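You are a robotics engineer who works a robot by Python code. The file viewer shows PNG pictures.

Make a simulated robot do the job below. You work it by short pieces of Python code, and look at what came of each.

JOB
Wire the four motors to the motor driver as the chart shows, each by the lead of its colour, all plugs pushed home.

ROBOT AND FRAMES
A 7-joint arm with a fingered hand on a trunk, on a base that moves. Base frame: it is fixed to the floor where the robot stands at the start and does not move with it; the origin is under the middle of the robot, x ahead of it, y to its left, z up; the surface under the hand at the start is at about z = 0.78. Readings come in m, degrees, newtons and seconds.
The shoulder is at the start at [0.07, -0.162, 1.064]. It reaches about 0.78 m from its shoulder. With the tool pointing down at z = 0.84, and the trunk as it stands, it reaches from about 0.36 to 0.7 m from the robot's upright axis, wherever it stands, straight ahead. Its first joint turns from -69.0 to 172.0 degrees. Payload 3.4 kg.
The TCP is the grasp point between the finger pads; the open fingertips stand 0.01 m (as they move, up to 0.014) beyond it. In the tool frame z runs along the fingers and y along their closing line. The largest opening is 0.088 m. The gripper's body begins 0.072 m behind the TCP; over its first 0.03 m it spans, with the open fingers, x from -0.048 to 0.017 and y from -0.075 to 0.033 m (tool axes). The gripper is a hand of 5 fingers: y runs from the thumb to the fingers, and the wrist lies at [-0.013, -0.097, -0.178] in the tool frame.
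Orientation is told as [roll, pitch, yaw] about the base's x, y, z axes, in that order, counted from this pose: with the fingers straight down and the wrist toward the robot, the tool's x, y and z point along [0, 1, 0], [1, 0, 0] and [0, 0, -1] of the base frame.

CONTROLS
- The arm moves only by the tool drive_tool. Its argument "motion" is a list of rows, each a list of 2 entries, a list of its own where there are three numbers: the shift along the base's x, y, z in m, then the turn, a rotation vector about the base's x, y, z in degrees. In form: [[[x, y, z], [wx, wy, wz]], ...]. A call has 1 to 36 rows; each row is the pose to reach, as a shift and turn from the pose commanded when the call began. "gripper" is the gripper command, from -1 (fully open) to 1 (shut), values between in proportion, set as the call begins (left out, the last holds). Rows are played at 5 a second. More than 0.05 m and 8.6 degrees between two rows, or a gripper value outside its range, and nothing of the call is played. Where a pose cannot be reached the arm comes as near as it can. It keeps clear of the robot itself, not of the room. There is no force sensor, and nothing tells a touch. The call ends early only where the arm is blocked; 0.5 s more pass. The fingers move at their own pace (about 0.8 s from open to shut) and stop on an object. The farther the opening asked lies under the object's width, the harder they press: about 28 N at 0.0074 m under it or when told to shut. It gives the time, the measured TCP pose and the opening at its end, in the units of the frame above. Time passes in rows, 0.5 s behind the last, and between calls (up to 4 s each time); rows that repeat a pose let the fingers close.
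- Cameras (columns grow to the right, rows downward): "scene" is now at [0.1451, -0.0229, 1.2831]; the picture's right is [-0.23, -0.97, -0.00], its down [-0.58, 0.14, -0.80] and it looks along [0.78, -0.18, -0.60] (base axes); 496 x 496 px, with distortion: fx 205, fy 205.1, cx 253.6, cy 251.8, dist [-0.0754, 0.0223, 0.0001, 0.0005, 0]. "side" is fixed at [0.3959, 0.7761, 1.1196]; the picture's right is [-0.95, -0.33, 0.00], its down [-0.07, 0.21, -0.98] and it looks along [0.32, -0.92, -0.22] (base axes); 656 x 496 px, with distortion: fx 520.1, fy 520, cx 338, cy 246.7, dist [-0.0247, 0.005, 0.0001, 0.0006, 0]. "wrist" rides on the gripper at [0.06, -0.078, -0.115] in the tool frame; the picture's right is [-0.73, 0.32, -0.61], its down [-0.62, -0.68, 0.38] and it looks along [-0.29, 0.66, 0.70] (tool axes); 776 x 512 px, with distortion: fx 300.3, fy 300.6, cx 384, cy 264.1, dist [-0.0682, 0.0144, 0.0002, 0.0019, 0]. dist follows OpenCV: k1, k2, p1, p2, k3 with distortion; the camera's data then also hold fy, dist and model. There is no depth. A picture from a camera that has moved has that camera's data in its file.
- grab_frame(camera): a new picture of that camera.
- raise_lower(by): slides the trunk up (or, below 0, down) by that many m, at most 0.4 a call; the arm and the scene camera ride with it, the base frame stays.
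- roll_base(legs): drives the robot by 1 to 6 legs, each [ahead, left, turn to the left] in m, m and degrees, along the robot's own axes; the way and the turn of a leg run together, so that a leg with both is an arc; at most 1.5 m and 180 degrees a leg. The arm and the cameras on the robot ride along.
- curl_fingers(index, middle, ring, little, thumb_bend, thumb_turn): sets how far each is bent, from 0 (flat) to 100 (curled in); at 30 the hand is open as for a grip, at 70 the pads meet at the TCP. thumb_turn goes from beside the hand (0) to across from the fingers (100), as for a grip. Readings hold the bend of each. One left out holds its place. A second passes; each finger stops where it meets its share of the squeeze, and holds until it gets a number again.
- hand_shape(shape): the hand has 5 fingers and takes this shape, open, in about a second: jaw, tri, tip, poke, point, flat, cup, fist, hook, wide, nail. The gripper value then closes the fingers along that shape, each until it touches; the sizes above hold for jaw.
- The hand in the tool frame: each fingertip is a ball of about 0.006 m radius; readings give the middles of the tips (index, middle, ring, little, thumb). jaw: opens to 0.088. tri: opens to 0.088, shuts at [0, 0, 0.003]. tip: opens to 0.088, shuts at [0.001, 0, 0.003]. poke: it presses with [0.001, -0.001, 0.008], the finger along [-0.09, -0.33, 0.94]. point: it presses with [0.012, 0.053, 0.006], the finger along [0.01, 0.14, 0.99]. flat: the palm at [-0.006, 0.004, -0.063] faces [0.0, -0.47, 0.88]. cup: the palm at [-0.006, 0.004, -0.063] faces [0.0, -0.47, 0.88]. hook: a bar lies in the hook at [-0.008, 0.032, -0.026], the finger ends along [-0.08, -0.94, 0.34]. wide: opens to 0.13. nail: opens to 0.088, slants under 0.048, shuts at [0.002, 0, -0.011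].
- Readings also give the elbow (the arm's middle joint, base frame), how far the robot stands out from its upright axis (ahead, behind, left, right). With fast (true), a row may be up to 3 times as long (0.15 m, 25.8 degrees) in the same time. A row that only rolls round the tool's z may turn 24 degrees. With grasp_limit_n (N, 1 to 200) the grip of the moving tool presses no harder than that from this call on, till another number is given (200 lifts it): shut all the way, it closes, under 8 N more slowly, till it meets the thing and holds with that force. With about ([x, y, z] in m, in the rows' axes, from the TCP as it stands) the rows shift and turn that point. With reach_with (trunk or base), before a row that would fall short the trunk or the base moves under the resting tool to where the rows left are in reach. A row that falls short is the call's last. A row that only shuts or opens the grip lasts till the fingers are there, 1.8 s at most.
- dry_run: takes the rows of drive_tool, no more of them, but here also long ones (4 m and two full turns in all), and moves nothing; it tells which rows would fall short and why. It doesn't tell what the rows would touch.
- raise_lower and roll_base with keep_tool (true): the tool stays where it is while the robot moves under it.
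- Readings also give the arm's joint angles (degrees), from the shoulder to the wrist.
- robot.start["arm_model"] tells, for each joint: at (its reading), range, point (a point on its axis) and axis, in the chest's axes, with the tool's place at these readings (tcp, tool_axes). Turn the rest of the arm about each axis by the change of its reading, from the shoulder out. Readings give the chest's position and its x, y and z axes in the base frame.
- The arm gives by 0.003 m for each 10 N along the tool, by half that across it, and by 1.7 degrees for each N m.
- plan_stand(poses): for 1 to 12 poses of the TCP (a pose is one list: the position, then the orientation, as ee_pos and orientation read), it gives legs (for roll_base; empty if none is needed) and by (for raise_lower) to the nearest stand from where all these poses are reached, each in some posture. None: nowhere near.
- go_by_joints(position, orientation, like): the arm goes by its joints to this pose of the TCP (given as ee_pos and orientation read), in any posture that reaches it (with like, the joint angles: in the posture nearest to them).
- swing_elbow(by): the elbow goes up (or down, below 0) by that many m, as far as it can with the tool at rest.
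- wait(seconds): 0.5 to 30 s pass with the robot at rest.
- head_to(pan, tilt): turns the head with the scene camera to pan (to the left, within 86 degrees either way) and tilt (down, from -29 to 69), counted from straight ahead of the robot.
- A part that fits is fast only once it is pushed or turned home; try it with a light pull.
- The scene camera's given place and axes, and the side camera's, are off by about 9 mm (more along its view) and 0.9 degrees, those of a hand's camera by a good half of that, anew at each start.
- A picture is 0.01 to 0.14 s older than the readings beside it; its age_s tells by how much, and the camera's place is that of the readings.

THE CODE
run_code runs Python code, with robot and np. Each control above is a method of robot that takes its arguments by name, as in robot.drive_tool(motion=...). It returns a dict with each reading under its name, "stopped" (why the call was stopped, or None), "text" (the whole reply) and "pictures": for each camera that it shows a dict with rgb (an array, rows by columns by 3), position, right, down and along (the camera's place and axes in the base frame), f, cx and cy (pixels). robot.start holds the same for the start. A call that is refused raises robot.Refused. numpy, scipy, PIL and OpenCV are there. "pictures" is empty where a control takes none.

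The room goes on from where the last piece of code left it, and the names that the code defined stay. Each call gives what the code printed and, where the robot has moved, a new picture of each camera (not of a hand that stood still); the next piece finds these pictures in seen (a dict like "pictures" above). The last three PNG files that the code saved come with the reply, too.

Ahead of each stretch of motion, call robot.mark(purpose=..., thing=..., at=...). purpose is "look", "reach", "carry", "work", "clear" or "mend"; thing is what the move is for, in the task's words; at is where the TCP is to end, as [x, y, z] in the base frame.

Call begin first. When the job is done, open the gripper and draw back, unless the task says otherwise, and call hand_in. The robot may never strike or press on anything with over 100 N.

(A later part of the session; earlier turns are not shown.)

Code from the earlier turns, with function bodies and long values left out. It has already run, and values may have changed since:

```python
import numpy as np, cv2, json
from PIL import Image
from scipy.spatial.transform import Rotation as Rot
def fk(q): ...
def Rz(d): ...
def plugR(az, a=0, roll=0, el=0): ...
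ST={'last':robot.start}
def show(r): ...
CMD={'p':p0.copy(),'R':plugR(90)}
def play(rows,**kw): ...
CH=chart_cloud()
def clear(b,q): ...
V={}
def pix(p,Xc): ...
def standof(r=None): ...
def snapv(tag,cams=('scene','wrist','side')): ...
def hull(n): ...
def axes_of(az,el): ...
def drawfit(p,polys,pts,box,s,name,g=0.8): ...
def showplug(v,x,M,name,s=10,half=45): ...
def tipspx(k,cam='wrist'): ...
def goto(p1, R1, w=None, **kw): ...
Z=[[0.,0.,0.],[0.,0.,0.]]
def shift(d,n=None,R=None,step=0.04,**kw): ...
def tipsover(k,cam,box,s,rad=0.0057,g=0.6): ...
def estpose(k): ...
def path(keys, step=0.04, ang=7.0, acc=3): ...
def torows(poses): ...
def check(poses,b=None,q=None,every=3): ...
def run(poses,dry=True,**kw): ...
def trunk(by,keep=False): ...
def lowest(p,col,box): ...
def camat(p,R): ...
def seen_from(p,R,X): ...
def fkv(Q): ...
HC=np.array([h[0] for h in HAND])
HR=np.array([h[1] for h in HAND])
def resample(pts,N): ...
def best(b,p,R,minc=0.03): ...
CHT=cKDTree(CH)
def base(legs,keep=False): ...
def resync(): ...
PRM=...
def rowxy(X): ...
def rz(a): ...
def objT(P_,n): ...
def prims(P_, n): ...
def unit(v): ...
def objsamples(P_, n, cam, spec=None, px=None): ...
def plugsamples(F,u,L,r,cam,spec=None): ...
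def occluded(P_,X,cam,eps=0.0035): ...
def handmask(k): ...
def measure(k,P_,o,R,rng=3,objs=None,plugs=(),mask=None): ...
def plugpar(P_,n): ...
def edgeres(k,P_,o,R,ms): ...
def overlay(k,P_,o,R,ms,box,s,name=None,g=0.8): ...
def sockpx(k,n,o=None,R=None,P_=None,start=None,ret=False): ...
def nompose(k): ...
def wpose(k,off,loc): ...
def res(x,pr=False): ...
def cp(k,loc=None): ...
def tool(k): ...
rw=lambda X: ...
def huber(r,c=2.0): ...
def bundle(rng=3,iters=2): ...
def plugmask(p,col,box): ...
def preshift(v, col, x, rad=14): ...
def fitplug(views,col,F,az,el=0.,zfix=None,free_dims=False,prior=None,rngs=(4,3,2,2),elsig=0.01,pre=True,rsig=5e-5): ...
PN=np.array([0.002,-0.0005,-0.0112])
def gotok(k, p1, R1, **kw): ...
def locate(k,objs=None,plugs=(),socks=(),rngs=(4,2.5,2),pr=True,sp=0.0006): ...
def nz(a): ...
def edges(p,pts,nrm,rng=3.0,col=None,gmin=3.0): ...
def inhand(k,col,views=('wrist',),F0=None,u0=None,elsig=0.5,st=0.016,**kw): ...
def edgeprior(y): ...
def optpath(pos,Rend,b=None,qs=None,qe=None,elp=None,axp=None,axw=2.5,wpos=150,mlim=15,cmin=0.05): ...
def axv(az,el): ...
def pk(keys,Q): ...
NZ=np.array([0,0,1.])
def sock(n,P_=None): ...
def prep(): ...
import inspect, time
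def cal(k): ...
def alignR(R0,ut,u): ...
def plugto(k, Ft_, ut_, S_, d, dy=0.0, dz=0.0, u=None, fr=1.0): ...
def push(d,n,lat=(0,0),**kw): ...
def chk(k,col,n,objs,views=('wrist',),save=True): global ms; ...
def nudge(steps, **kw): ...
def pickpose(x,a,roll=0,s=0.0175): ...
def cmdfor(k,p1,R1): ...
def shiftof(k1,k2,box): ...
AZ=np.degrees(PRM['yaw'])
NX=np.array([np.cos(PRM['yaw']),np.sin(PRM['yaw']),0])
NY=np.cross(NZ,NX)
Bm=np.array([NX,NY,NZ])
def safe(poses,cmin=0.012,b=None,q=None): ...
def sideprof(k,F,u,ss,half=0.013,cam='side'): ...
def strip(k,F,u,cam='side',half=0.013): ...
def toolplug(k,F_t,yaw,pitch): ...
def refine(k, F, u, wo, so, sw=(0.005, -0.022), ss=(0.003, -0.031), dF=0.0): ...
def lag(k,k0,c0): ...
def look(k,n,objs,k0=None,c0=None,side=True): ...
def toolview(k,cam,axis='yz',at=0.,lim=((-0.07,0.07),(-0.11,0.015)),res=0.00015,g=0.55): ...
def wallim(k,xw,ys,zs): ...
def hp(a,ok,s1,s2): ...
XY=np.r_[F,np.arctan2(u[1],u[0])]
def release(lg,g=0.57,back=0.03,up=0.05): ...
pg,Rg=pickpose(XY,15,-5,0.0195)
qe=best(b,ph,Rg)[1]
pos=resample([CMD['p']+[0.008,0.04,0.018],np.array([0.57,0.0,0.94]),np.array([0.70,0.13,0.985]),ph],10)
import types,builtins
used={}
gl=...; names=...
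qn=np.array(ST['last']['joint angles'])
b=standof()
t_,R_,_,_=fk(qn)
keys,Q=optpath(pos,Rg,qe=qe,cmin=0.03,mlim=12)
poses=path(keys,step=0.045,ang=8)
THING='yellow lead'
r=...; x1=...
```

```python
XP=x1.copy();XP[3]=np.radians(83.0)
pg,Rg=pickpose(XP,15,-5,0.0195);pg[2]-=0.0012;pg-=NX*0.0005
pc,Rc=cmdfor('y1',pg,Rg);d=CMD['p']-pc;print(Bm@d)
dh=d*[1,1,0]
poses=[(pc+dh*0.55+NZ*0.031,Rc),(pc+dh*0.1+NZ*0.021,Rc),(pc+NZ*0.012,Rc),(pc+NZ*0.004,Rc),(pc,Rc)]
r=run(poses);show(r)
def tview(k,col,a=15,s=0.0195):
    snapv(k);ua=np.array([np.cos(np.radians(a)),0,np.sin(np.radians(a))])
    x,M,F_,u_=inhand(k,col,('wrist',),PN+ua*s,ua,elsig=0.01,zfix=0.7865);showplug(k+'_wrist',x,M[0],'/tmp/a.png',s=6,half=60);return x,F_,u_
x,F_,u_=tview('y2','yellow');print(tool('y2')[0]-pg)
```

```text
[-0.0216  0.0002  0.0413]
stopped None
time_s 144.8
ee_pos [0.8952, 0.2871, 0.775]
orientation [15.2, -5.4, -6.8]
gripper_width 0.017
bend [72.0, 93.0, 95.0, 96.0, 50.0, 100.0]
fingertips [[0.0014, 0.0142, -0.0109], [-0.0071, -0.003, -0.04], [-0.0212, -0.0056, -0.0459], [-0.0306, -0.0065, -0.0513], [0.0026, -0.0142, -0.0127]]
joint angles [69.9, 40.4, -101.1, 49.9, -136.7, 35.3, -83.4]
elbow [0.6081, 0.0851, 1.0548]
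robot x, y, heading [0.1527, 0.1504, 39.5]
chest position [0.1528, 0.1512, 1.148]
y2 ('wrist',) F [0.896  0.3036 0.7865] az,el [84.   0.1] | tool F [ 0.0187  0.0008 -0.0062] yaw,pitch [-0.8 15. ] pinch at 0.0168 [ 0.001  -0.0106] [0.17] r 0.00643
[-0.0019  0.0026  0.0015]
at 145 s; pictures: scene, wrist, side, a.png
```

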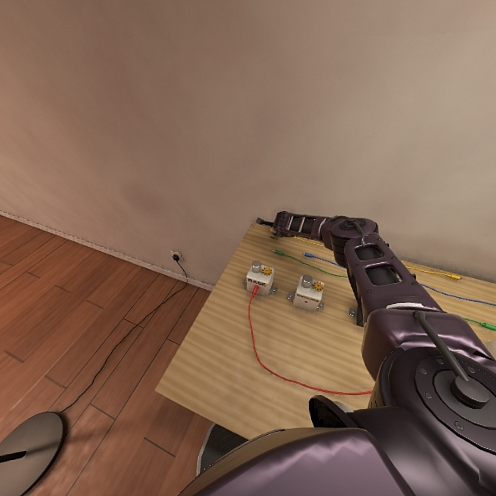

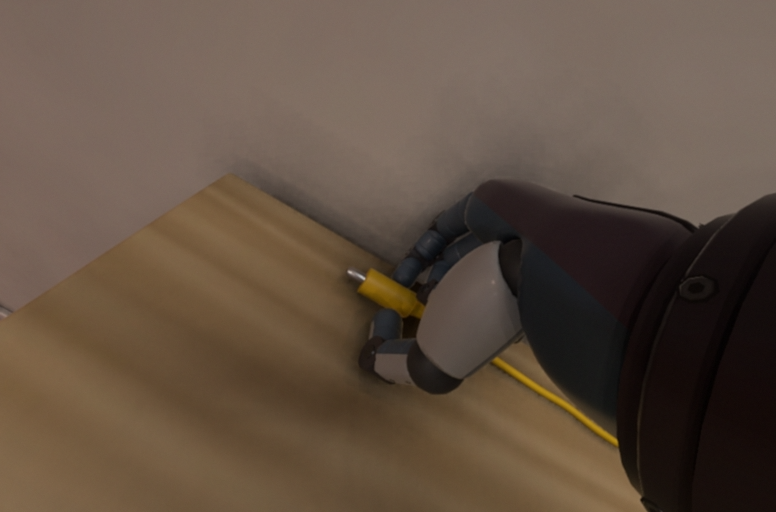

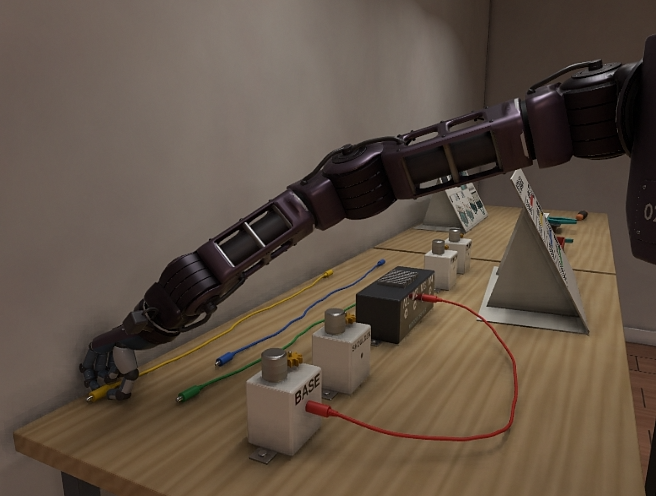

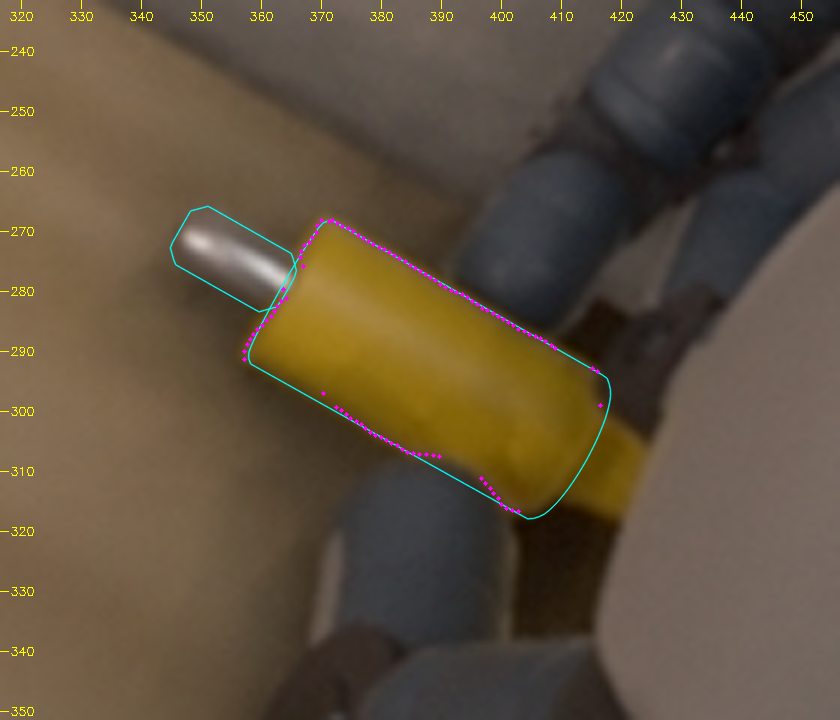

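```python
def plugq(n): F_,u_,_,_=plugpar(PRM,n);return np.r_[F_,np.arctan2(u_[1],u_[0])]
def sockpose(n,a,roll,d=0.,s=0.0185):
    R_=plugR(AZ,a,roll);return sock(n)-NX*(d+s)-R_@PN,R_
def handclear(p,R_):
    C=p+HC@R_.T;return float((CHT.query(C)[0]-HR).min())
def feas(st,cands,zs):
    bestv=(-99,None)
    for cz in zs:
        for tag,ps in cands:
            m=99
            for p,R_ in ps:
                bb=best((*st,cz),p,R_,0.02);m=min(m,-99 if bb is None else bb[0])
                if m<=bestv[0]: break
            if m>bestv[0]: bestv=(m,(cz,tag))
    return bestv
def sc(n,As,rolls,d=0.035):
    out=[]
    for a in As:
        for ro in rolls:
            ps=[sockpose(n,a,ro,dd) for dd in (d,0.)]
            if min(handclear(*x) for x in ps)>0.008: out.append(((a,ro),ps))
    return out
TASK={'SH':(sc('SH',(12,),(0,10,20,30)),(1.25,1.35,1.45)),'M1':(sc('M1',(12,),(-5,5,15,25)),(1.25,1.35,1.45)),'M2':(sc('M2',(12,),(8,)),(1.25,1.35,1.45)),'M4':(sc('M4',(5,12),(10,20)),(1.25,1.35,1.45)),
 'EL':(sc('EL',(-10,-5,0,5,10),(-10,0,10,20),0.025),(1.25,1.35,1.45)),'CL':(sc('CL',(-15,-10,-5,0,5),(-10,0,10),0.02),(1.2,1.3,1.4)),
 'bL':([((a,),[pickpose(plugq('bL'),a,0,0.0195)]) for a in (0,10)],(1.05,1.15,1.25)),'gL':([((a,),[pickpose(plugq('gL'),a,0,0.0195)]) for a in (-5,5)],(1.05,1.15,1.25))}
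for n in ('M4','EL','CL'): print(n,[t for t,_ in TASK[n][0]])
t0=time.time()
for st in [(0.153,0.15,39.4),(0.153,0.15,20),(0.153,0.15,0),(0.15,0.07,20),(0.15,0.07,0),(0.15,0.0,30),(0.15,0.0,15),(0.15,0,0),(0.1,0.07,20),(0.1,0,15)]:
    print(st,{n:(lambda v:(round(v[0]),v[1]))(feas(st,*TASK[n])) for n in TASK})
print(time.time()-t0)
```

```text
M4 [(5, 10), (5, 20), (12, 10), (12, 20)]
EL [(-10, -10), (-10, 0), (-10, 10), (-10, 20), (-5, -10), (-5, 0), (-5, 10), (-5, 20), (0, -10), (0, 0), (0, 10), (0, 20), (5, -10), (5, 0), (5, 10), (5, 20), (10, -10), (10, 0), (10, 10), (10, 20)]
CL [(-15, -10), (-15, 0), (-15, 10), (-10, -10), (-10, 0), (-10, 10), (-5, -10), (-5, 0), (-5, 10), (0, -10), (0, 0), (0, 10), (5, 10)]
(0.153, 0.15, 39.4) {'SH': (26, (1.45, (12, 20))), 'M1': (24, (1.45, (12, 5))), 'M2': (17, (1.45, (12, 8))), 'M4': (16, (1.45, (5, 10))), 'EL': (45, (1.35, (-10, -10))), 'CL': (-65, (1.2, (-5, -10))), 'bL': (27, (1.05, (10,))), 'gL': (27, (1.25, (-5,)))}
(0.153, 0.15, 20) {'SH': (24, (1.45, (12, 30))), 'M1': (19, (1.45, (12, 5))), 'M2': (19, (1.45, (12, 8))), 'M4': (23, (1.45, (5, 10))), 'EL': (18, (1.35, (-10, 10))), 'CL': (-61, (1.2, (-10, 0))), 'bL': (30, (1.05, (10,))), 'gL': (29, (1.25, (5,)))}
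(0.153, 0.15, 0) {'SH': (25, (1.45, (12, 30))), 'M1': (21, (1.45, (12, 15))), 'M2': (20, (1.45, (12, 8))), 'M4': (-71, (1.45, (5, 20))), 'EL': (-53, (1.35, (5, 20))), 'CL': (-60, (1.2, (5, 10))), 'bL': (35, (1.15, (10,))), 'gL': (19, (1.05, (5,)))}
(0.15, 0.07, 20) {'SH': (29, (1.45, (12, 30))), 'M1': (22, (1.45, (12, 15))), 'M2': (19, (1.45, (12, 8))), 'M4': (18, (1.45, (5, 10))), 'EL': (32, (1.35, (-10, 10))), 'CL': (0, (1.3, (-15, 0))), 'bL': (32, (1.25, (0,))), 'gL': (26, (1.15, (5,)))}
(0.15, 0.07, 0) {'SH': (18, (1.35, (12, 30))), 'M1': (22, (1.45, (12, 25))), 'M2': (17, (1.45, (12, 8))), 'M4': (-74, (1.45, (5, 20))), 'EL': (-63, (1.35, (0, 20))), 'CL': (-56, (1.3, (5, 10))), 'bL': (27, (1.05, (10,))), 'gL': (-99, None)}
(0.15, 0.0, 30) {'SH': (29, (1.45, (12, 30))), 'M1': (21, (1.45, (12, 15))), 'M2': (18, (1.45, (12, 8))), 'M4': (26, (1.45, (5, 10))), 'EL': (48, (1.35, (-10, 20))), 'CL': (49, (1.3, (-15, 10))), 'bL': (33, (1.25, (0,))), 'gL': (26, (1.15, (5,)))}
(0.15, 0.0, 15) {'SH': (19, (1.35, (12, 30))), 'M1': (23, (1.45, (12, 25))), 'M2': (16, (1.45, (12, 8))), 'M4': (8, (1.45, (5, 10))), 'EL': (33, (1.45, (-10, 10))), 'CL': (3, (1.3, (-15, -10))), 'bL': (32, (1.15, (10,))), 'gL': (-99, None)}
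(0.15, 0, 0) {'SH': (10, (1.25, (12, 30))), 'M1': (24, (1.45, (12, 25))), 'M2': (14, (1.45, (12, 8))), 'M4': (-74, (1.45, (5, 20))), 'EL': (4, (1.35, (-10, -10))), 'CL': (-62, (1.4, (5, 10))), 'bL': (6, (1.05, (10,))), 'gL': (-99, None)}
(0.1, 0.07, 20) {'SH': (24, (1.45, (12, 30))), 'M1': (26, (1.45, (12, 15))), 'M2': (22, (1.45, (12, 8))), 'M4': (9, (1.45, (5, 10))), 'EL': (-51, (1.35, (0, 20))), 'CL': (-50, (1.2, (5, 10))), 'bL': (38, (1.15, (10,))), 'gL': (26, (1.05, (5,)))}
(0.1, 0, 15) {'SH': (21, (1.35, (12, 30))), 'M1': (29, (1.45, (12, 25))), 'M2': (19, (1.45, (12, 8))), 'M4': (-70, (1.45, (5, 20))), 'EL': (7, (1.35, (-10, -10))), 'CL': (-59, (1.3, (0, 10))), 'bL': (30, (1.05, (10,))), 'gL': (-99, None)}
2.390794038772583
at 145 s; pictures: none, as the robot has not moved
```

```python
TASK['EL']=(sc('EL',(5,10),(-10,0,10,20),0.025),(1.35,1.45));TASK['CL']=(sc('CL',(-5,0,5),(-10,0,10,20),0.02),(1.25,1.35,1.45))
TASK['gL']=([((a,),[pickpose(plugq('gL'),a,0,0.0195)]) for a in (5,)],(1.05,1.1,1.15,1.2,1.25));TASK['bL']=([((a,),[pickpose(plugq('bL'),a,0,0.0195)]) for a in (12,)],(1.05,1.15,1.25))
res_=[]
for x_ in (0.12,0.15,0.18):
  for y_ in (-0.06,-0.03,0.0,0.03):
    for h_ in (25,32,39,46):
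        o_={n:feas((x_,y_,h_),*TASK[n]) for n in TASK};res_.append((min(v[0] for v in o_.values()),(x_,y_,h_),o_))
res_.sort(key=lambda v:-v[0])
for m_,st,o_ in res_[:14]: print(round(m_),st,{n:(round(v[0]),v[1]) for n,v in o_.items()})
```

```text
19 (0.18, -0.06, 46) {'SH': (30, (1.45, (12, 30))), 'M1': (22, (1.45, (12, 15))), 'M2': (19, (1.45, (12, 8))), 'M4': (24, (1.45, (5, 10))), 'EL': (19, (1.35, (5, -10))), 'CL': (28, (1.35, (-5, -10))), 'bL': (23, (1.15, (12,))), 'gL': (26, (1.2, (5,)))}
15 (0.18, -0.03, 46) {'SH': (30, (1.45, (12, 30))), 'M1': (22, (1.45, (12, 15))), 'M2': (21, (1.45, (12, 8))), 'M4': (22, (1.45, (5, 10))), 'EL': (15, (1.35, (5, -10))), 'CL': (30, (1.35, (-5, -10))), 'bL': (21, (1.15, (12,))), 'gL': (30, (1.25, (5,)))}
11 (0.18, -0.06, 39) {'SH': (27, (1.45, (12, 30))), 'M1': (21, (1.45, (12, 25))), 'M2': (18, (1.45, (12, 8))), 'M4': (24, (1.45, (5, 10))), 'EL': (11, (1.35, (5, -10))), 'CL': (29, (1.35, (-5, -10))), 'bL': (26, (1.15, (12,))), 'gL': (22, (1.15, (5,)))}
10 (0.18, 0.0, 46) {'SH': (29, (1.45, (12, 30))), 'M1': (23, (1.45, (12, 15))), 'M2': (21, (1.45, (12, 8))), 'M4': (19, (1.45, (5, 10))), 'EL': (10, (1.35, (5, -10))), 'CL': (35, (1.35, (-5, -10))), 'bL': (19, (1.05, (12,))), 'gL': (28, (1.25, (5,)))}
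6 (0.18, 0.03, 46) {'SH': (27, (1.45, (12, 30))), 'M1': (21, (1.45, (12, 15))), 'M2': (23, (1.45, (12, 8))), 'M4': (16, (1.45, (5, 10))), 'EL': (6, (1.35, (5, -10))), 'CL': (23, (1.25, (-5, 0))), 'bL': (20, (1.05, (12,))), 'gL': (28, (1.25, (5,)))}
-53 (0.15, 0.0, 46) {'SH': (31, (1.45, (12, 30))), 'M1': (25, (1.45, (12, 15))), 'M2': (23, (1.45, (12, 8))), 'M4': (24, (1.45, (5, 10))), 'EL': (-53, (1.45, (5, 20))), 'CL': (26, (1.25, (-5, -10))), 'bL': (23, (1.05, (12,))), 'gL': (33, (1.25, (5,)))}
-59 (0.15, 0.03, 39) {'SH': (30, (1.45, (12, 30))), 'M1': (25, (1.45, (12, 15))), 'M2': (22, (1.45, (12, 8))), 'M4': (23, (1.45, (5, 10))), 'EL': (-59, (1.45, (5, 20))), 'CL': (-54, (1.35, (-5, -10))), 'bL': (24, (1.05, (12,))), 'gL': (33, (1.25, (5,)))}
-60 (0.12, 0.0, 46) {'SH': (33, (1.45, (12, 30))), 'M1': (27, (1.45, (12, 15))), 'M2': (24, (1.45, (12, 8))), 'M4': (29, (1.45, (5, 10))), 'EL': (-60, (1.45, (5, 20))), 'CL': (9, (1.25, (-5, -10))), 'bL': (27, (1.05, (12,))), 'gL': (32, (1.2, (5,)))}
-61 (0.12, 0.03, 25) {'SH': (27, (1.45, (12, 30))), 'M1': (23, (1.45, (12, 15))), 'M2': (20, (1.45, (12, 8))), 'M4': (19, (1.45, (5, 10))), 'EL': (-61, (1.45, (5, 20))), 'CL': (-55, (1.25, (5, 10))), 'bL': (33, (1.15, (12,))), 'gL': (26, (1.1, (5,)))}
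-63 (0.15, 0.03, 46) {'SH': (29, (1.45, (12, 30))), 'M1': (24, (1.45, (12, 15))), 'M2': (24, (1.45, (12, 8))), 'M4': (21, (1.45, (5, 10))), 'EL': (-63, (1.45, (10, 20))), 'CL': (37, (1.25, (-5, 0))), 'bL': (24, (1.05, (12,))), 'gL': (31, (1.25, (5,)))}
-63 (0.12, 0.03, 32) {'SH': (31, (1.45, (12, 30))), 'M1': (25, (1.45, (12, 15))), 'M2': (21, (1.45, (12, 8))), 'M4': (28, (1.45, (5, 10))), 'EL': (-63, (1.45, (5, 20))), 'CL': (-58, (1.35, (0, -10))), 'bL': (30, (1.15, (12,))), 'gL': (28, (1.15, (5,)))}
-64 (0.12, 0.03, 39) {'SH': (33, (1.45, (12, 30))), 'M1': (26, (1.45, (12, 15))), 'M2': (24, (1.45, (12, 8))), 'M4': (28, (1.45, (5, 10))), 'EL': (-64, (1.45, (10, 20))), 'CL': (-63, (1.35, (0, -10))), 'bL': (29, (1.05, (12,))), 'gL': (32, (1.2, (5,)))}
-64 (0.12, -0.03, 46) {'SH': (34, (1.45, (12, 30))), 'M1': (26, (1.45, (12, 15))), 'M2': (24, (1.45, (12, 8))), 'M4': (30, (1.45, (5, 10))), 'EL': (-64, (1.45, (5, -10))), 'CL': (-51, (1.35, (-5, 0))), 'bL': (28, (1.25, (12,))), 'gL': (27, (1.15, (5,)))}
-65 (0.12, 0.0, 39) {'SH': (32, (1.45, (12, 30))), 'M1': (25, (1.45, (12, 15))), 'M2': (22, (1.45, (12, 8))), 'M4': (28, (1.45, (5, 10))), 'EL': (-65, (1.45, (5, -10))), 'CL': (-50, (1.35, (-5, 0))), 'bL': (29, (1.15, (12,))), 'gL': (28, (1.15, (5,)))}
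at 145 s; pictures: none, as the robot has not moved
```

```python
Image.fromarray(toolview('b10','side','xz',at=0.035,lim=((-0.07,0.09),(-0.13,0.015)),res=0.00016)).save('/tmp/a.png')
Image.fromarray(toolview('b1','wrist','xy',at=-0.033,lim=((-0.05,0.05),(-0.06,0.06)),res=0.00013,g=0.6)).save('/tmp/b.png')
im=np.ascontiguousarray(cv2.resize(V['r12_wrist']['rgb'],None,fx=1.6,fy=1.6));w=cal('r12_wrist');o_,R_=cp('r12_wrist');Xc=(CH-o_)@R_;ok=(Xc[:,2]>0.02)&(np.hypot(Xc[:,0],Xc[:,1])<1.7*Xc[:,2])
for q_ in pix(w,Xc[ok]): cv2.circle(im,(int(q_[0]*1.6),int(q_[1]*1.6)),1,(0,255,255),-1)
Image.fromarray(im).save('/tmp/c.png')
top=CH[CH[:,2]>1.04];print(top[np.argmin(top[:,1])],top[np.argmax(top[:,1])],len(CH))
```

```text
b10 view dir in tool [0.2877 0.9525 0.1003]
b1 view dir in tool [-0.3717  0.5522  0.7463]
[ 0.4087 -0.592   1.042 ] [ 0.417 -0.178  1.042] 1304
at 145 s; pictures: a.png, b.png, c.png
```

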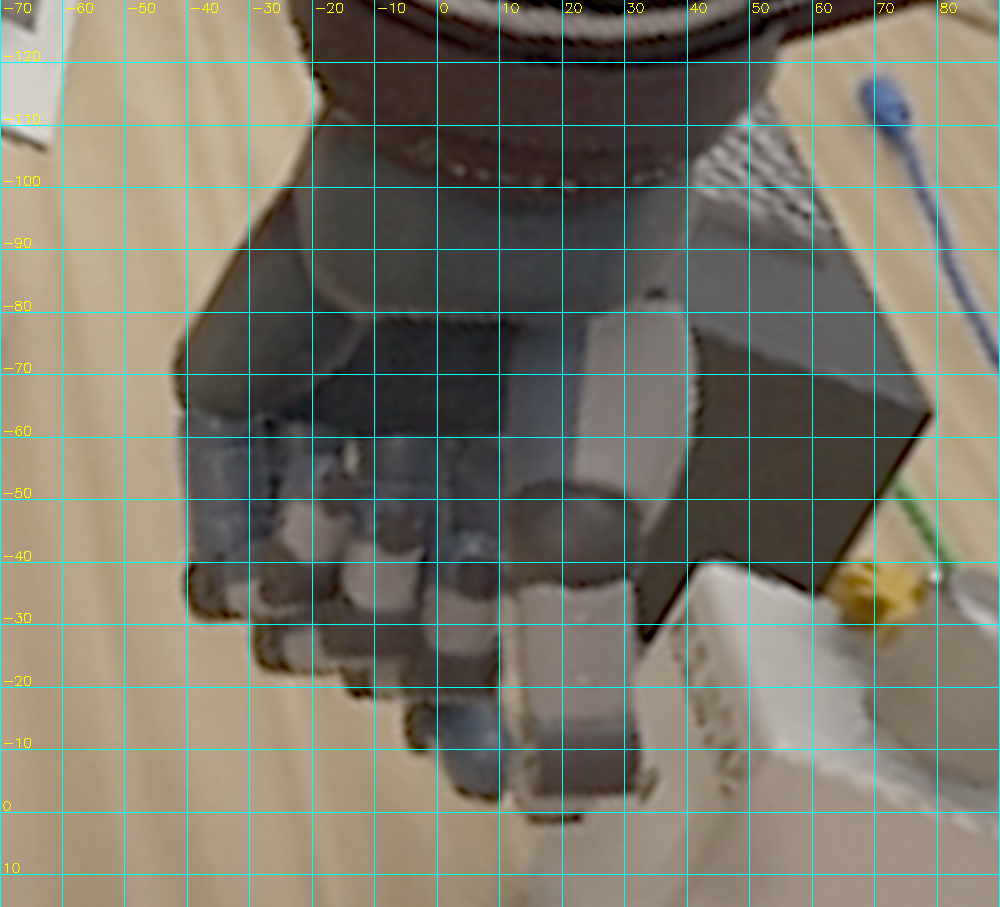

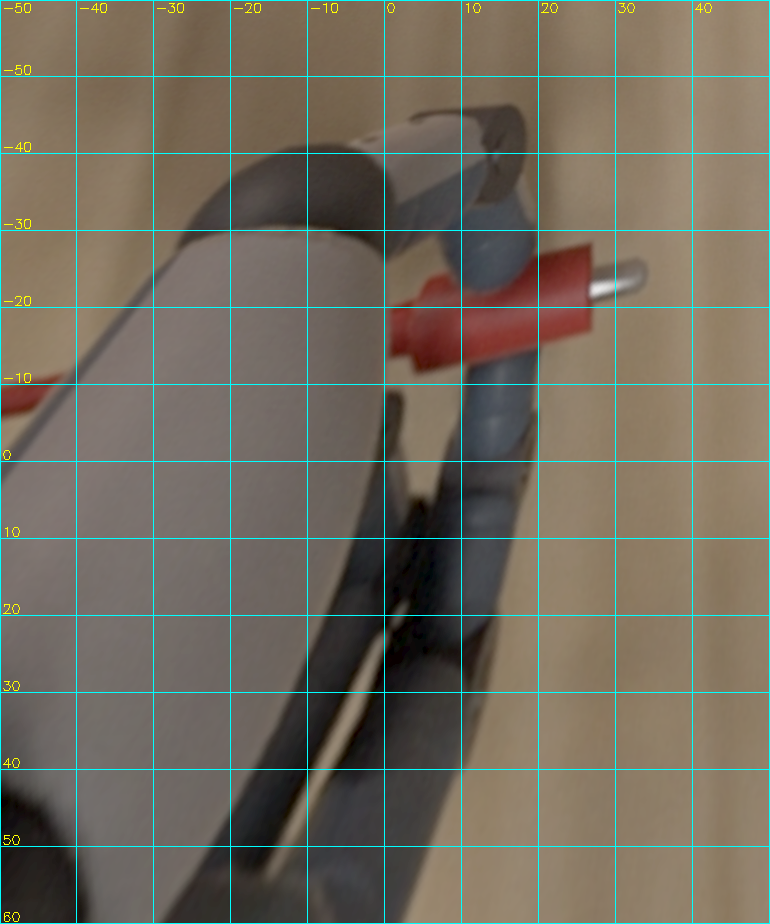

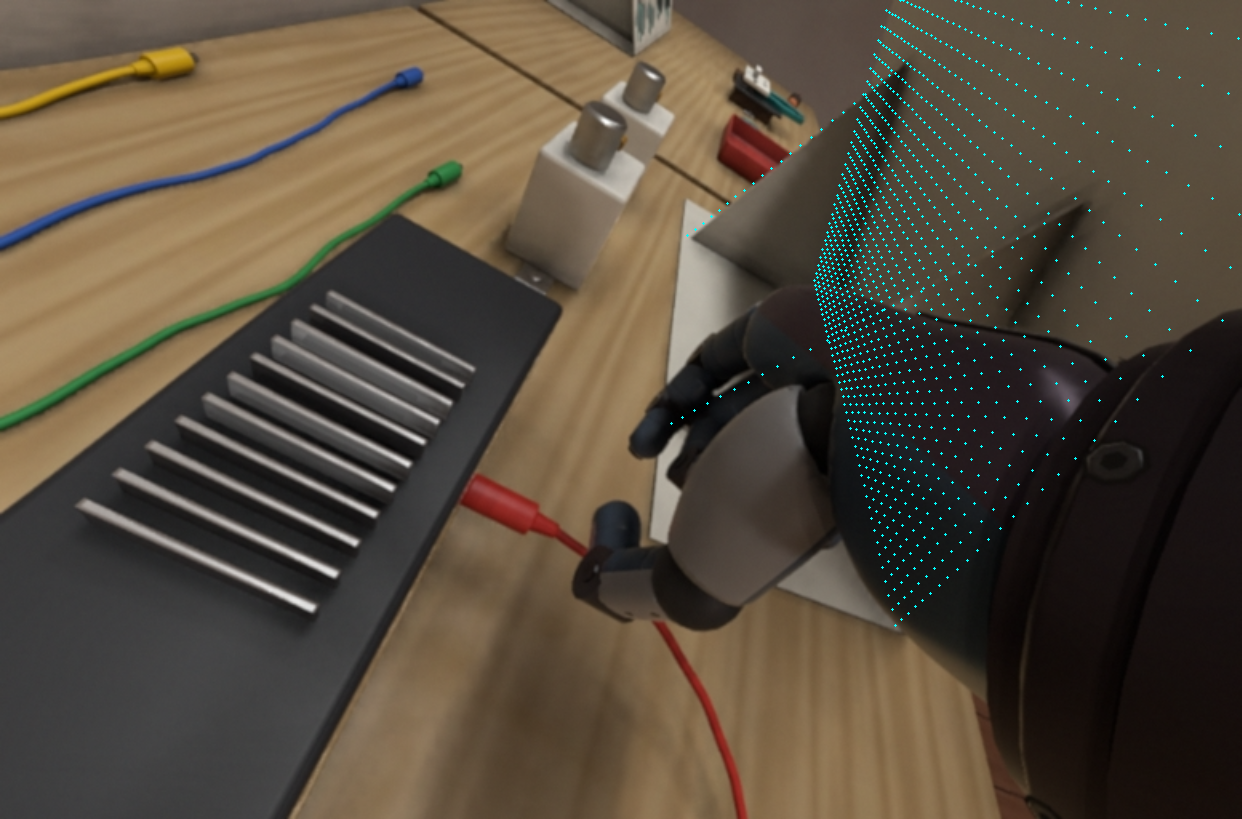

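```python
def mastgap(st):
    c=np.array([st[0],st[1],0])+Rz(st[2])@np.array([-0.09,-0.135,0]);return 0.223-NX@c
def feas(st,cands,zs,minc=0.028):
    bestv=(-99,None)
    for cz in zs:
        for tag,ps in cands:
            m=99
            for p,R_ in ps:
                bb=best((*st,cz),p,R_,minc);m=min(m,-99 if bb is None else bb[0])
                if m<=bestv[0]: break
            if m>bestv[0]: bestv=(m,(cz,tag))
    return bestv
TASK['EL']=(sc('EL',(-3,),(-15,-8,0,8,15),0.025),(1.3,1.38,1.45));TASK['CL']=(sc('CL',(-6,),(-15,-8,0,8,15),0.02),(1.25,1.3,1.38,1.45))
TASK['gL']=([((a,),[pickpose(plugq('gL'),a,0,0.0195)]) for a in (0,)],(1.1,1.15,1.2,1.25,1.3));TASK['bL']=([((a,),[pickpose(plugq('bL'),a,0,0.0195)]) for a in (2,)],(1.1,1.15,1.2,1.25,1.3))
res_=[]
for x_ in (0.13,0.15,0.17,0.19):
  for y_ in (-0.09,-0.06,-0.03,0.0,0.03):
    for h_ in (25,30,35,40,45):
        if mastgap((x_,y_,h_))<0.03: continue
        o_={n:feas((x_,y_,h_),*TASK[n]) for n in TASK};res_.append((min(o_[n][0] for n in ('EL','CL','gL','bL')),(x_,y_,h_),o_))
res_.sort(key=lambda v:-v[0])
for m_,st,o_ in res_[:10]: print(round(m_),st,round(mastgap(st),3),{n:(round(v[0]),v[1]) for n,v in o_.items()})
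print(ST['last']['stands out'])
```

```text
8 (0.15, -0.06, 40) 0.031 {'SH': (28, (1.45, (12, 30))), 'M1': (23, (1.45, (12, 25))), 'M2': (19, (1.45, (12, 8))), 'M4': (14, (1.45, (5, 10))), 'EL': (24, (1.38, (-3, -8))), 'CL': (8, (1.3, (-6, -15))), 'bL': (34, (1.25, (2,))), 'gL': (20, (1.1, (0,)))}
5 (0.13, -0.06, 45) 0.037 {'SH': (30, (1.45, (12, 30))), 'M1': (25, (1.45, (12, 25))), 'M2': (21, (1.45, (12, 8))), 'M4': (13, (1.35, (5, 10))), 'EL': (22, (1.38, (-3, -15))), 'CL': (5, (1.3, (-6, -15))), 'bL': (32, (1.2, (2,))), 'gL': (21, (1.1, (0,)))}
4 (0.15, -0.03, 40) 0.035 {'SH': (31, (1.45, (12, 30))), 'M1': (22, (1.45, (12, 15))), 'M2': (20, (1.45, (12, 8))), 'M4': (18, (1.45, (5, 10))), 'EL': (21, (1.38, (-3, -15))), 'CL': (4, (1.3, (-6, -15))), 'bL': (30, (1.25, (2,))), 'gL': (23, (1.15, (0,)))}
3 (0.13, -0.03, 45) 0.041 {'SH': (33, (1.45, (12, 30))), 'M1': (25, (1.45, (12, 15))), 'M2': (23, (1.45, (12, 8))), 'M4': (18, (1.45, (5, 10))), 'EL': (23, (1.38, (-3, -15))), 'CL': (3, (1.3, (-6, -15))), 'bL': (32, (1.25, (2,))), 'gL': (24, (1.15, (0,)))}
3 (0.17, 0.0, 35) 0.032 {'SH': (28, (1.45, (12, 30))), 'M1': (21, (1.45, (12, 15))), 'M2': (18, (1.45, (12, 8))), 'M4': (13, (1.45, (5, 10))), 'EL': (21, (1.38, (-3, -15))), 'CL': (3, (1.3, (-6, -15))), 'bL': (28, (1.3, (2,))), 'gL': (25, (1.2, (0,)))}
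2 (0.15, 0.0, 40) 0.038 {'SH': (30, (1.45, (12, 30))), 'M1': (24, (1.45, (12, 15))), 'M2': (20, (1.45, (12, 8))), 'M4': (18, (1.45, (5, 10))), 'EL': (23, (1.38, (-3, -15))), 'CL': (2, (1.3, (-6, -15))), 'bL': (31, (1.3, (2,))), 'gL': (26, (1.2, (0,)))}
-45 (0.17, -0.03, 30) 0.043 {'SH': (24, (1.45, (12, 30))), 'M1': (21, (1.45, (12, 25))), 'M2': (16, (1.45, (12, 8))), 'M4': (7, (1.35, (5, 10))), 'EL': (15, (1.38, (-3, -15))), 'CL': (-45, (1.38, (-6, 15))), 'bL': (31, (1.25, (2,))), 'gL': (19, (1.1, (0,)))}
-46 (0.19, 0.03, 25) 0.044 {'SH': (26, (1.45, (12, 30))), 'M1': (18, (1.45, (12, 15))), 'M2': (16, (1.45, (12, 8))), 'M4': (5, (1.45, (5, 10))), 'EL': (9, (1.38, (-3, -15))), 'CL': (-46, (1.3, (-6, 15))), 'bL': (26, (1.3, (2,))), 'gL': (23, (1.2, (0,)))}
-47 (0.15, -0.03, 30) 0.063 {'SH': (21, (1.35, (12, 30))), 'M1': (23, (1.45, (12, 25))), 'M2': (18, (1.45, (12, 8))), 'M4': (2, (1.45, (5, 10))), 'EL': (9, (1.38, (-3, -15))), 'CL': (-47, (1.38, (-6, 8))), 'bL': (31, (1.2, (2,))), 'gL': (18, (1.1, (0,)))}
-47 (0.15, -0.03, 35) 0.049 {'SH': (29, (1.45, (12, 30))), 'M1': (22, (1.45, (12, 15))), 'M2': (18, (1.45, (12, 8))), 'M4': (9, (1.45, (5, 10))), 'EL': (14, (1.38, (-3, -15))), 'CL': (-47, (1.38, (-6, 8))), 'bL': (33, (1.25, (2,))), 'gL': (20, (1.1, (0,)))}
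[0.69, 0.261, 0.261, 0.427]
at 145 s; pictures: none, as the robot has not moved
```

```python
u=axes_of(np.radians(84),0)[0]
sh=[[float(c) for c in -u*0.0025],[0,0,0]]
r=play([sh]*2,gripper=1,grasp_limit_n=5);print(r['gripper_width'])
if r['gripper_width']>0.0125: r=play([Z],gripper=1);print(r['gripper_width'],r['fingertips'][0],r['fingertips'][4])
snapv('y3');x,M,F_,u_=inhand('y3','yellow',('wrist',),F_+u_*0.0025,u_,elsig=0.01);showplug('y3_wrist',x,M[0],'/tmp/a.png',s=6,half=60)
Ft=F_.copy();UP=u_.copy()
pA,RA=CMD['p'].copy(),CMD['R'].copy()
lift=[(pA+NZ*0.008*i-NX*0.0012*(i-1)**2,RA) for i in (1,2,3)]
sv=dict(CMD);CMD['p']=lift[-1][0]
pB=pA-NX*0.055-NY*0.035+NZ*0.15;RB=plugR(80,15,-5,el=22)
poses=lift+path([(pB,RB)],step=0.03,ang=7,acc=2);CMD.update(sv)
check(poses);print(robot.dry_run(motion=torows(poses))['text'])
```

```text
0.0117
y3 ('wrist',) F [0.9028 0.3009 0.7803] az,el [83.1  0. ] | tool F [ 0.0184  0.0044 -0.0002] yaw,pitch [-0.1 15.2] pinch at 0.0165 [ 0.0044 -0.0045] [0.13] r 0.00649
0 [0.895 0.283 0.782] [  71.   42. -101.   52. -137.   37.  -83.] jump 3 el [0.61 0.08 1.06] (0.2, 'upper') n 121
3 [0.885 0.28  0.811] [  74.   47. -102.   64. -139.   40.  -78.] jump 6 el [0.61 0.05 1.08] (0.191, 'upper') n 122
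6 [0.853 0.263 0.886] [  79.   63. -100.   89. -147.   44.  -63.] jump 7 el [ 0.6  -0.03  1.11] (0.156, 'upper') n 123
8 [0.837 0.254 0.924] [  85.   69. -103.   98. -150.   43.  -55.] jump 3 el [ 0.59 -0.06  1.13] (0.142, 'upper') n 129
every row is in reach
fingertips at the last pose, as now bent (base frame): [[0.847, 0.248, 0.935], [0.827, 0.225, 0.952], [0.821, 0.211, 0.949], [0.818, 0.201, 0.947], [0.825, 0.252, 0.934]]
at 146 s; pictures: scene, wrist, side, a.png
```

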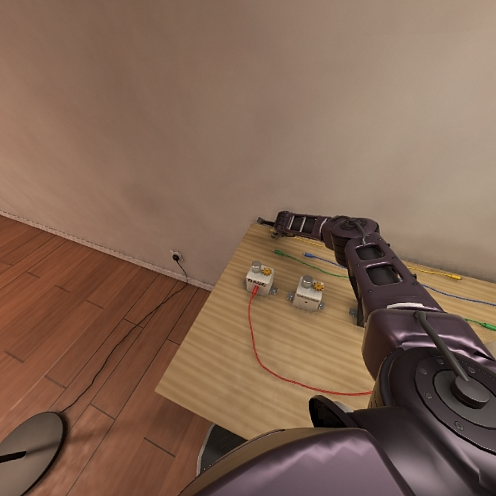

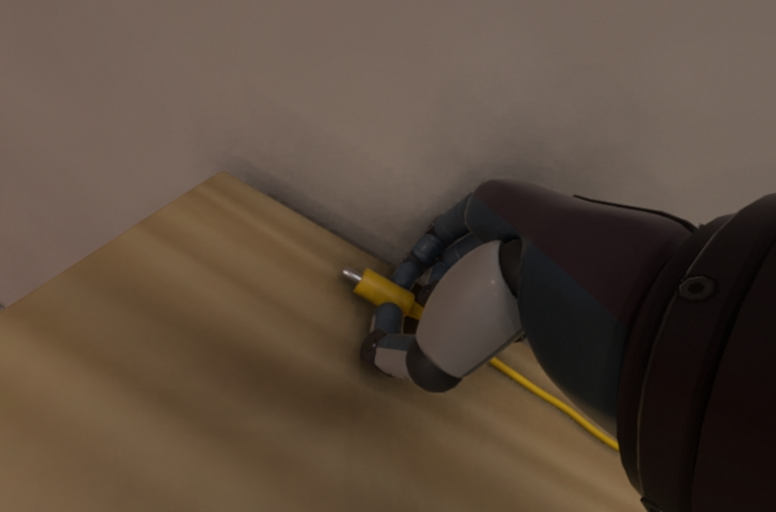

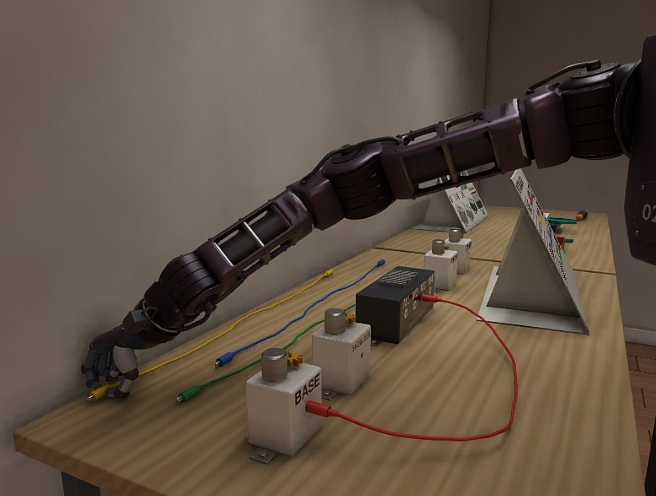

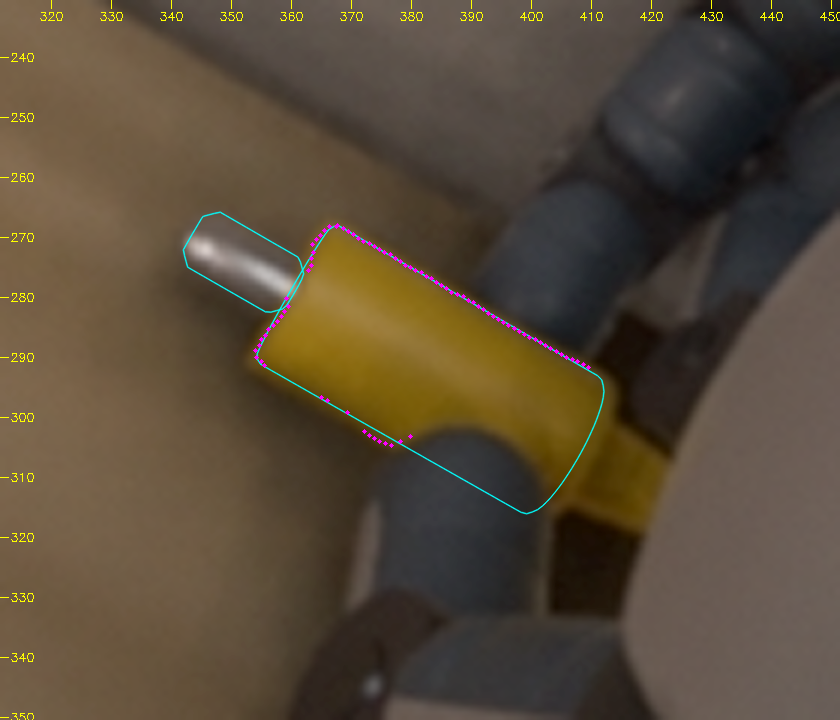

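```python
UP=unit([np.cos(np.radians(14)),0,np.sin(np.radians(14))]);Ft=np.array([0.0025,-0.001,-0.0106])+UP*0.019
robot.mark(purpose='carry',thing=THING,at=[float(v) for v in sockpose('SH',14,20,0.04)[0]])
r=run(poses,grasp_limit_n=11);print(r['gripper_width'])
if r['gripper_width']>0.004:
    r=trunk(0.30);show(r)
snapv('y4');
```

```text
0.0072
stopped None
time_s 152.1
ee_pos [0.8378, 0.255, 1.2231]
orientation [37.2, -4.5, -12.0]
gripper_width 0.0073
bend [74.0, 100.0, 100.0, 100.0, 50.0, 100.0]
fingertips [[0.0031, 0.0098, -0.0098], [-0.0067, -0.0024, -0.0473], [-0.0211, -0.0043, -0.0533], [-0.0311, -0.0046, -0.0595], [0.0039, -0.0121, -0.0123]]
joint angles [77.4, 69.8, -92.8, 98.2, -149.3, 45.4, -59.6]
elbow [0.5887, -0.0589, 1.4148]
robot x, y, heading [0.1528, 0.1504, 39.4]
chest position [0.1567, 0.1497, 1.4464]
at 153 s; pictures: scene, wrist, side
```

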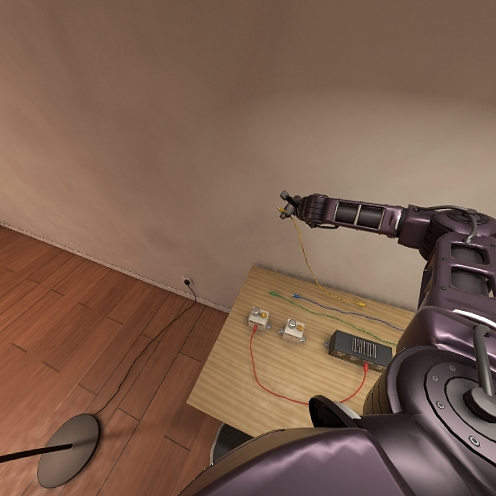

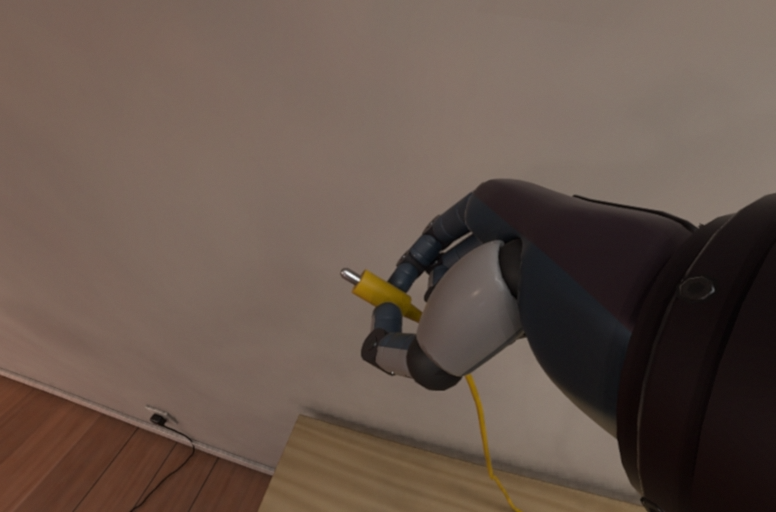

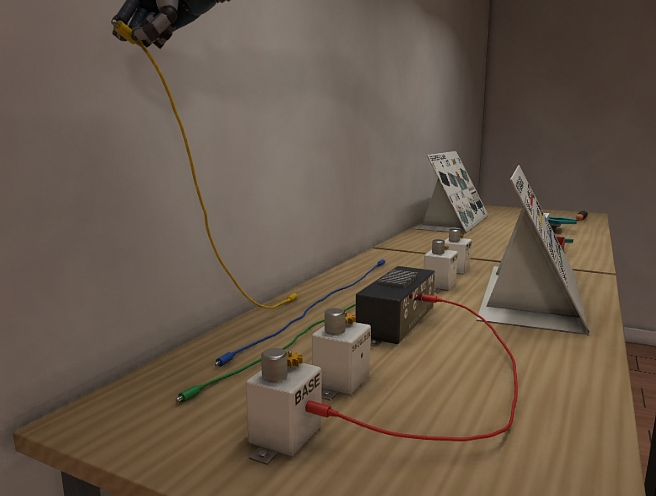

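```python
bn=(0.145,-0.02,40.0,1.447);bc=standof();bxy=ST['last']['robot x, y, heading']
def moved(p,R_,b0,b1):
    Rr=Rz(b1[2]-b0[2]);return Rr@(p-[b0[0],b0[1],0])+[b1[0],b1[1],0],Rr@R_
pn,Rn=moved(CMD['p'],CMD['R'],bxy,bn);print(pn)
sv=dict(CMD);CMD['p'],CMD['R']=pn,Rn
def armcord(b,Q,L=0.72):
    out=[]
    for q in Q:
        t,R_,pts,_=fk(q);Rb=Rz(b[2]);o=np.array([b[0],b[1],b[3]]);t=Rb@t+o;pts=pts@Rb.T+o
        s=np.linspace(0,1,8)[:,None];C=np.vstack([pts[1]+(pts[3]-pts[1])*s,pts[3]+(pts[5]-pts[3])*s]);C=C[C[:,2]<t[2]+0.03]
        out.append(round(float(np.hypot(*(C-t)[:,:2].T).min()),2) if len(C) else None)
    return out
pos=np.array([[0.82,0.06,1.33],[0.81,0.04,1.44],[0.795,0.03,1.54],[0.76,0.035,1.61],[0.68,0.06,1.63],[0.57,0.10,1.63],[0.48,0.145,1.61],[0.46,0.16,1.54],[0.46,0.17,1.46],[0.455,0.22,1.36],[0.45,0.29,1.25],[0.45,0.36,1.14],[0.46,0.40,1.05]])
els=np.array([45,60,70,75,75,75,75,72,68,58,46,34,22]);azs=np.full(len(pos),90)
keys,Q=optpath(pos,None,b=bn,elp=els,axp=axv(azs,els),axw=2.0);pk(keys,Q);print(armcord(bn,Q));CMD.update(sv)
```

```text
[0.8278 0.0907 1.224 ]
[0.822 0.061 1.33 ] [  84.   82.  -89.  107. -147.   36.  -53.] az,el [80. 41.]
[0.812 0.041 1.44 ] [  90.   90.  -86.  111. -145.   27.  -47.] az,el [85. 58.]
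[0.795 0.03  1.54 ] [  97.   93.  -82.  110. -144.   19.  -40.] az,el [106.  73.]
[0.758 0.034 1.609] [ 101.   93.  -80.  111. -144.   10.  -34.] az,el [158.  79.]
[0.68  0.061 1.63 ] [ 104.   93.  -81.  117. -144.   -1.  -28.] az,el [-162.   76.]
[0.571 0.103 1.631] [ 105.   89.  -83.  125. -144.  -12.  -23.] az,el [-140.   73.]
[0.481 0.142 1.608] [ 104.   79.  -86.  129. -145.  -21.  -19.] az,el [-124.   76.]
[0.46  0.159 1.54 ] [  98.   75.  -93.  130. -146.  -28.  -17.] az,el [-64.  86.]
[0.46  0.174 1.46 ] [  90.   72. -101.  128. -148.  -31.  -16.] az,el [33. 77.]
[0.455 0.221 1.36 ] [  83.   61. -108.  120. -149.  -27.  -15.] az,el [52. 63.]
[0.45 0.29 1.25] [  78.   45. -112.  106. -149.  -19.  -14.] az,el [65. 51.]
[0.45  0.358 1.141] [  73.   29. -115.   89. -148.   -8.  -13.] az,el [73. 42.]
[0.46 0.4  1.05] [  68.   15. -118.   72. -148.    3.  -12.] az,el [76. 35.]
[None, 0.24, 0.2, 0.19, 0.19, 0.18, 0.19, 0.19, 0.19, 0.2, 0.2, None, None]
at 153 s; pictures: none, as the robot has not moved
```

```python
def legto(x_,y_,h_):
    b=ST['last']['robot x, y, heading'];d=Rz(-b[2])@np.array([x_-b[0],y_-b[1],0]);return [float(d[0]),float(d[1]),float(h_-b[2])]
lg=legto(0.145,-0.02,39.4);lg[2]=0.0;print(lg)
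r=base([lg]);show(r);print(mastgap(r['robot x, y, heading']),CMD['p'])
snapv('y5');
```

```text
[-0.11418540132294573, -0.12672290292097094, 0.0]
stopped None
time_s 154.8
ee_pos [0.8312, 0.0879, 1.2225]
orientation [37.2, -4.5, -11.7]
gripper_width 0.0073
bend [74.0, 100.0, 100.0, 100.0, 50.0, 100.0]
fingertips [[0.0031, 0.0098, -0.0098], [-0.0067, -0.0024, -0.0473], [-0.0211, -0.0043, -0.0533], [-0.0311, -0.0046, -0.0595], [0.0039, -0.0121, -0.0123]]
joint angles [77.5, 69.8, -92.8, 98.1, -149.1, 45.4, -59.7]
elbow [0.5824, -0.2309, 1.4163]
robot x, y, heading [0.1446, -0.0201, 40.1]
chest position [0.1498, -0.0203, 1.4454]
0.040854279655031495 [0.8311 0.0883 1.2223]
at 155 s; pictures: scene, wrist, side
```

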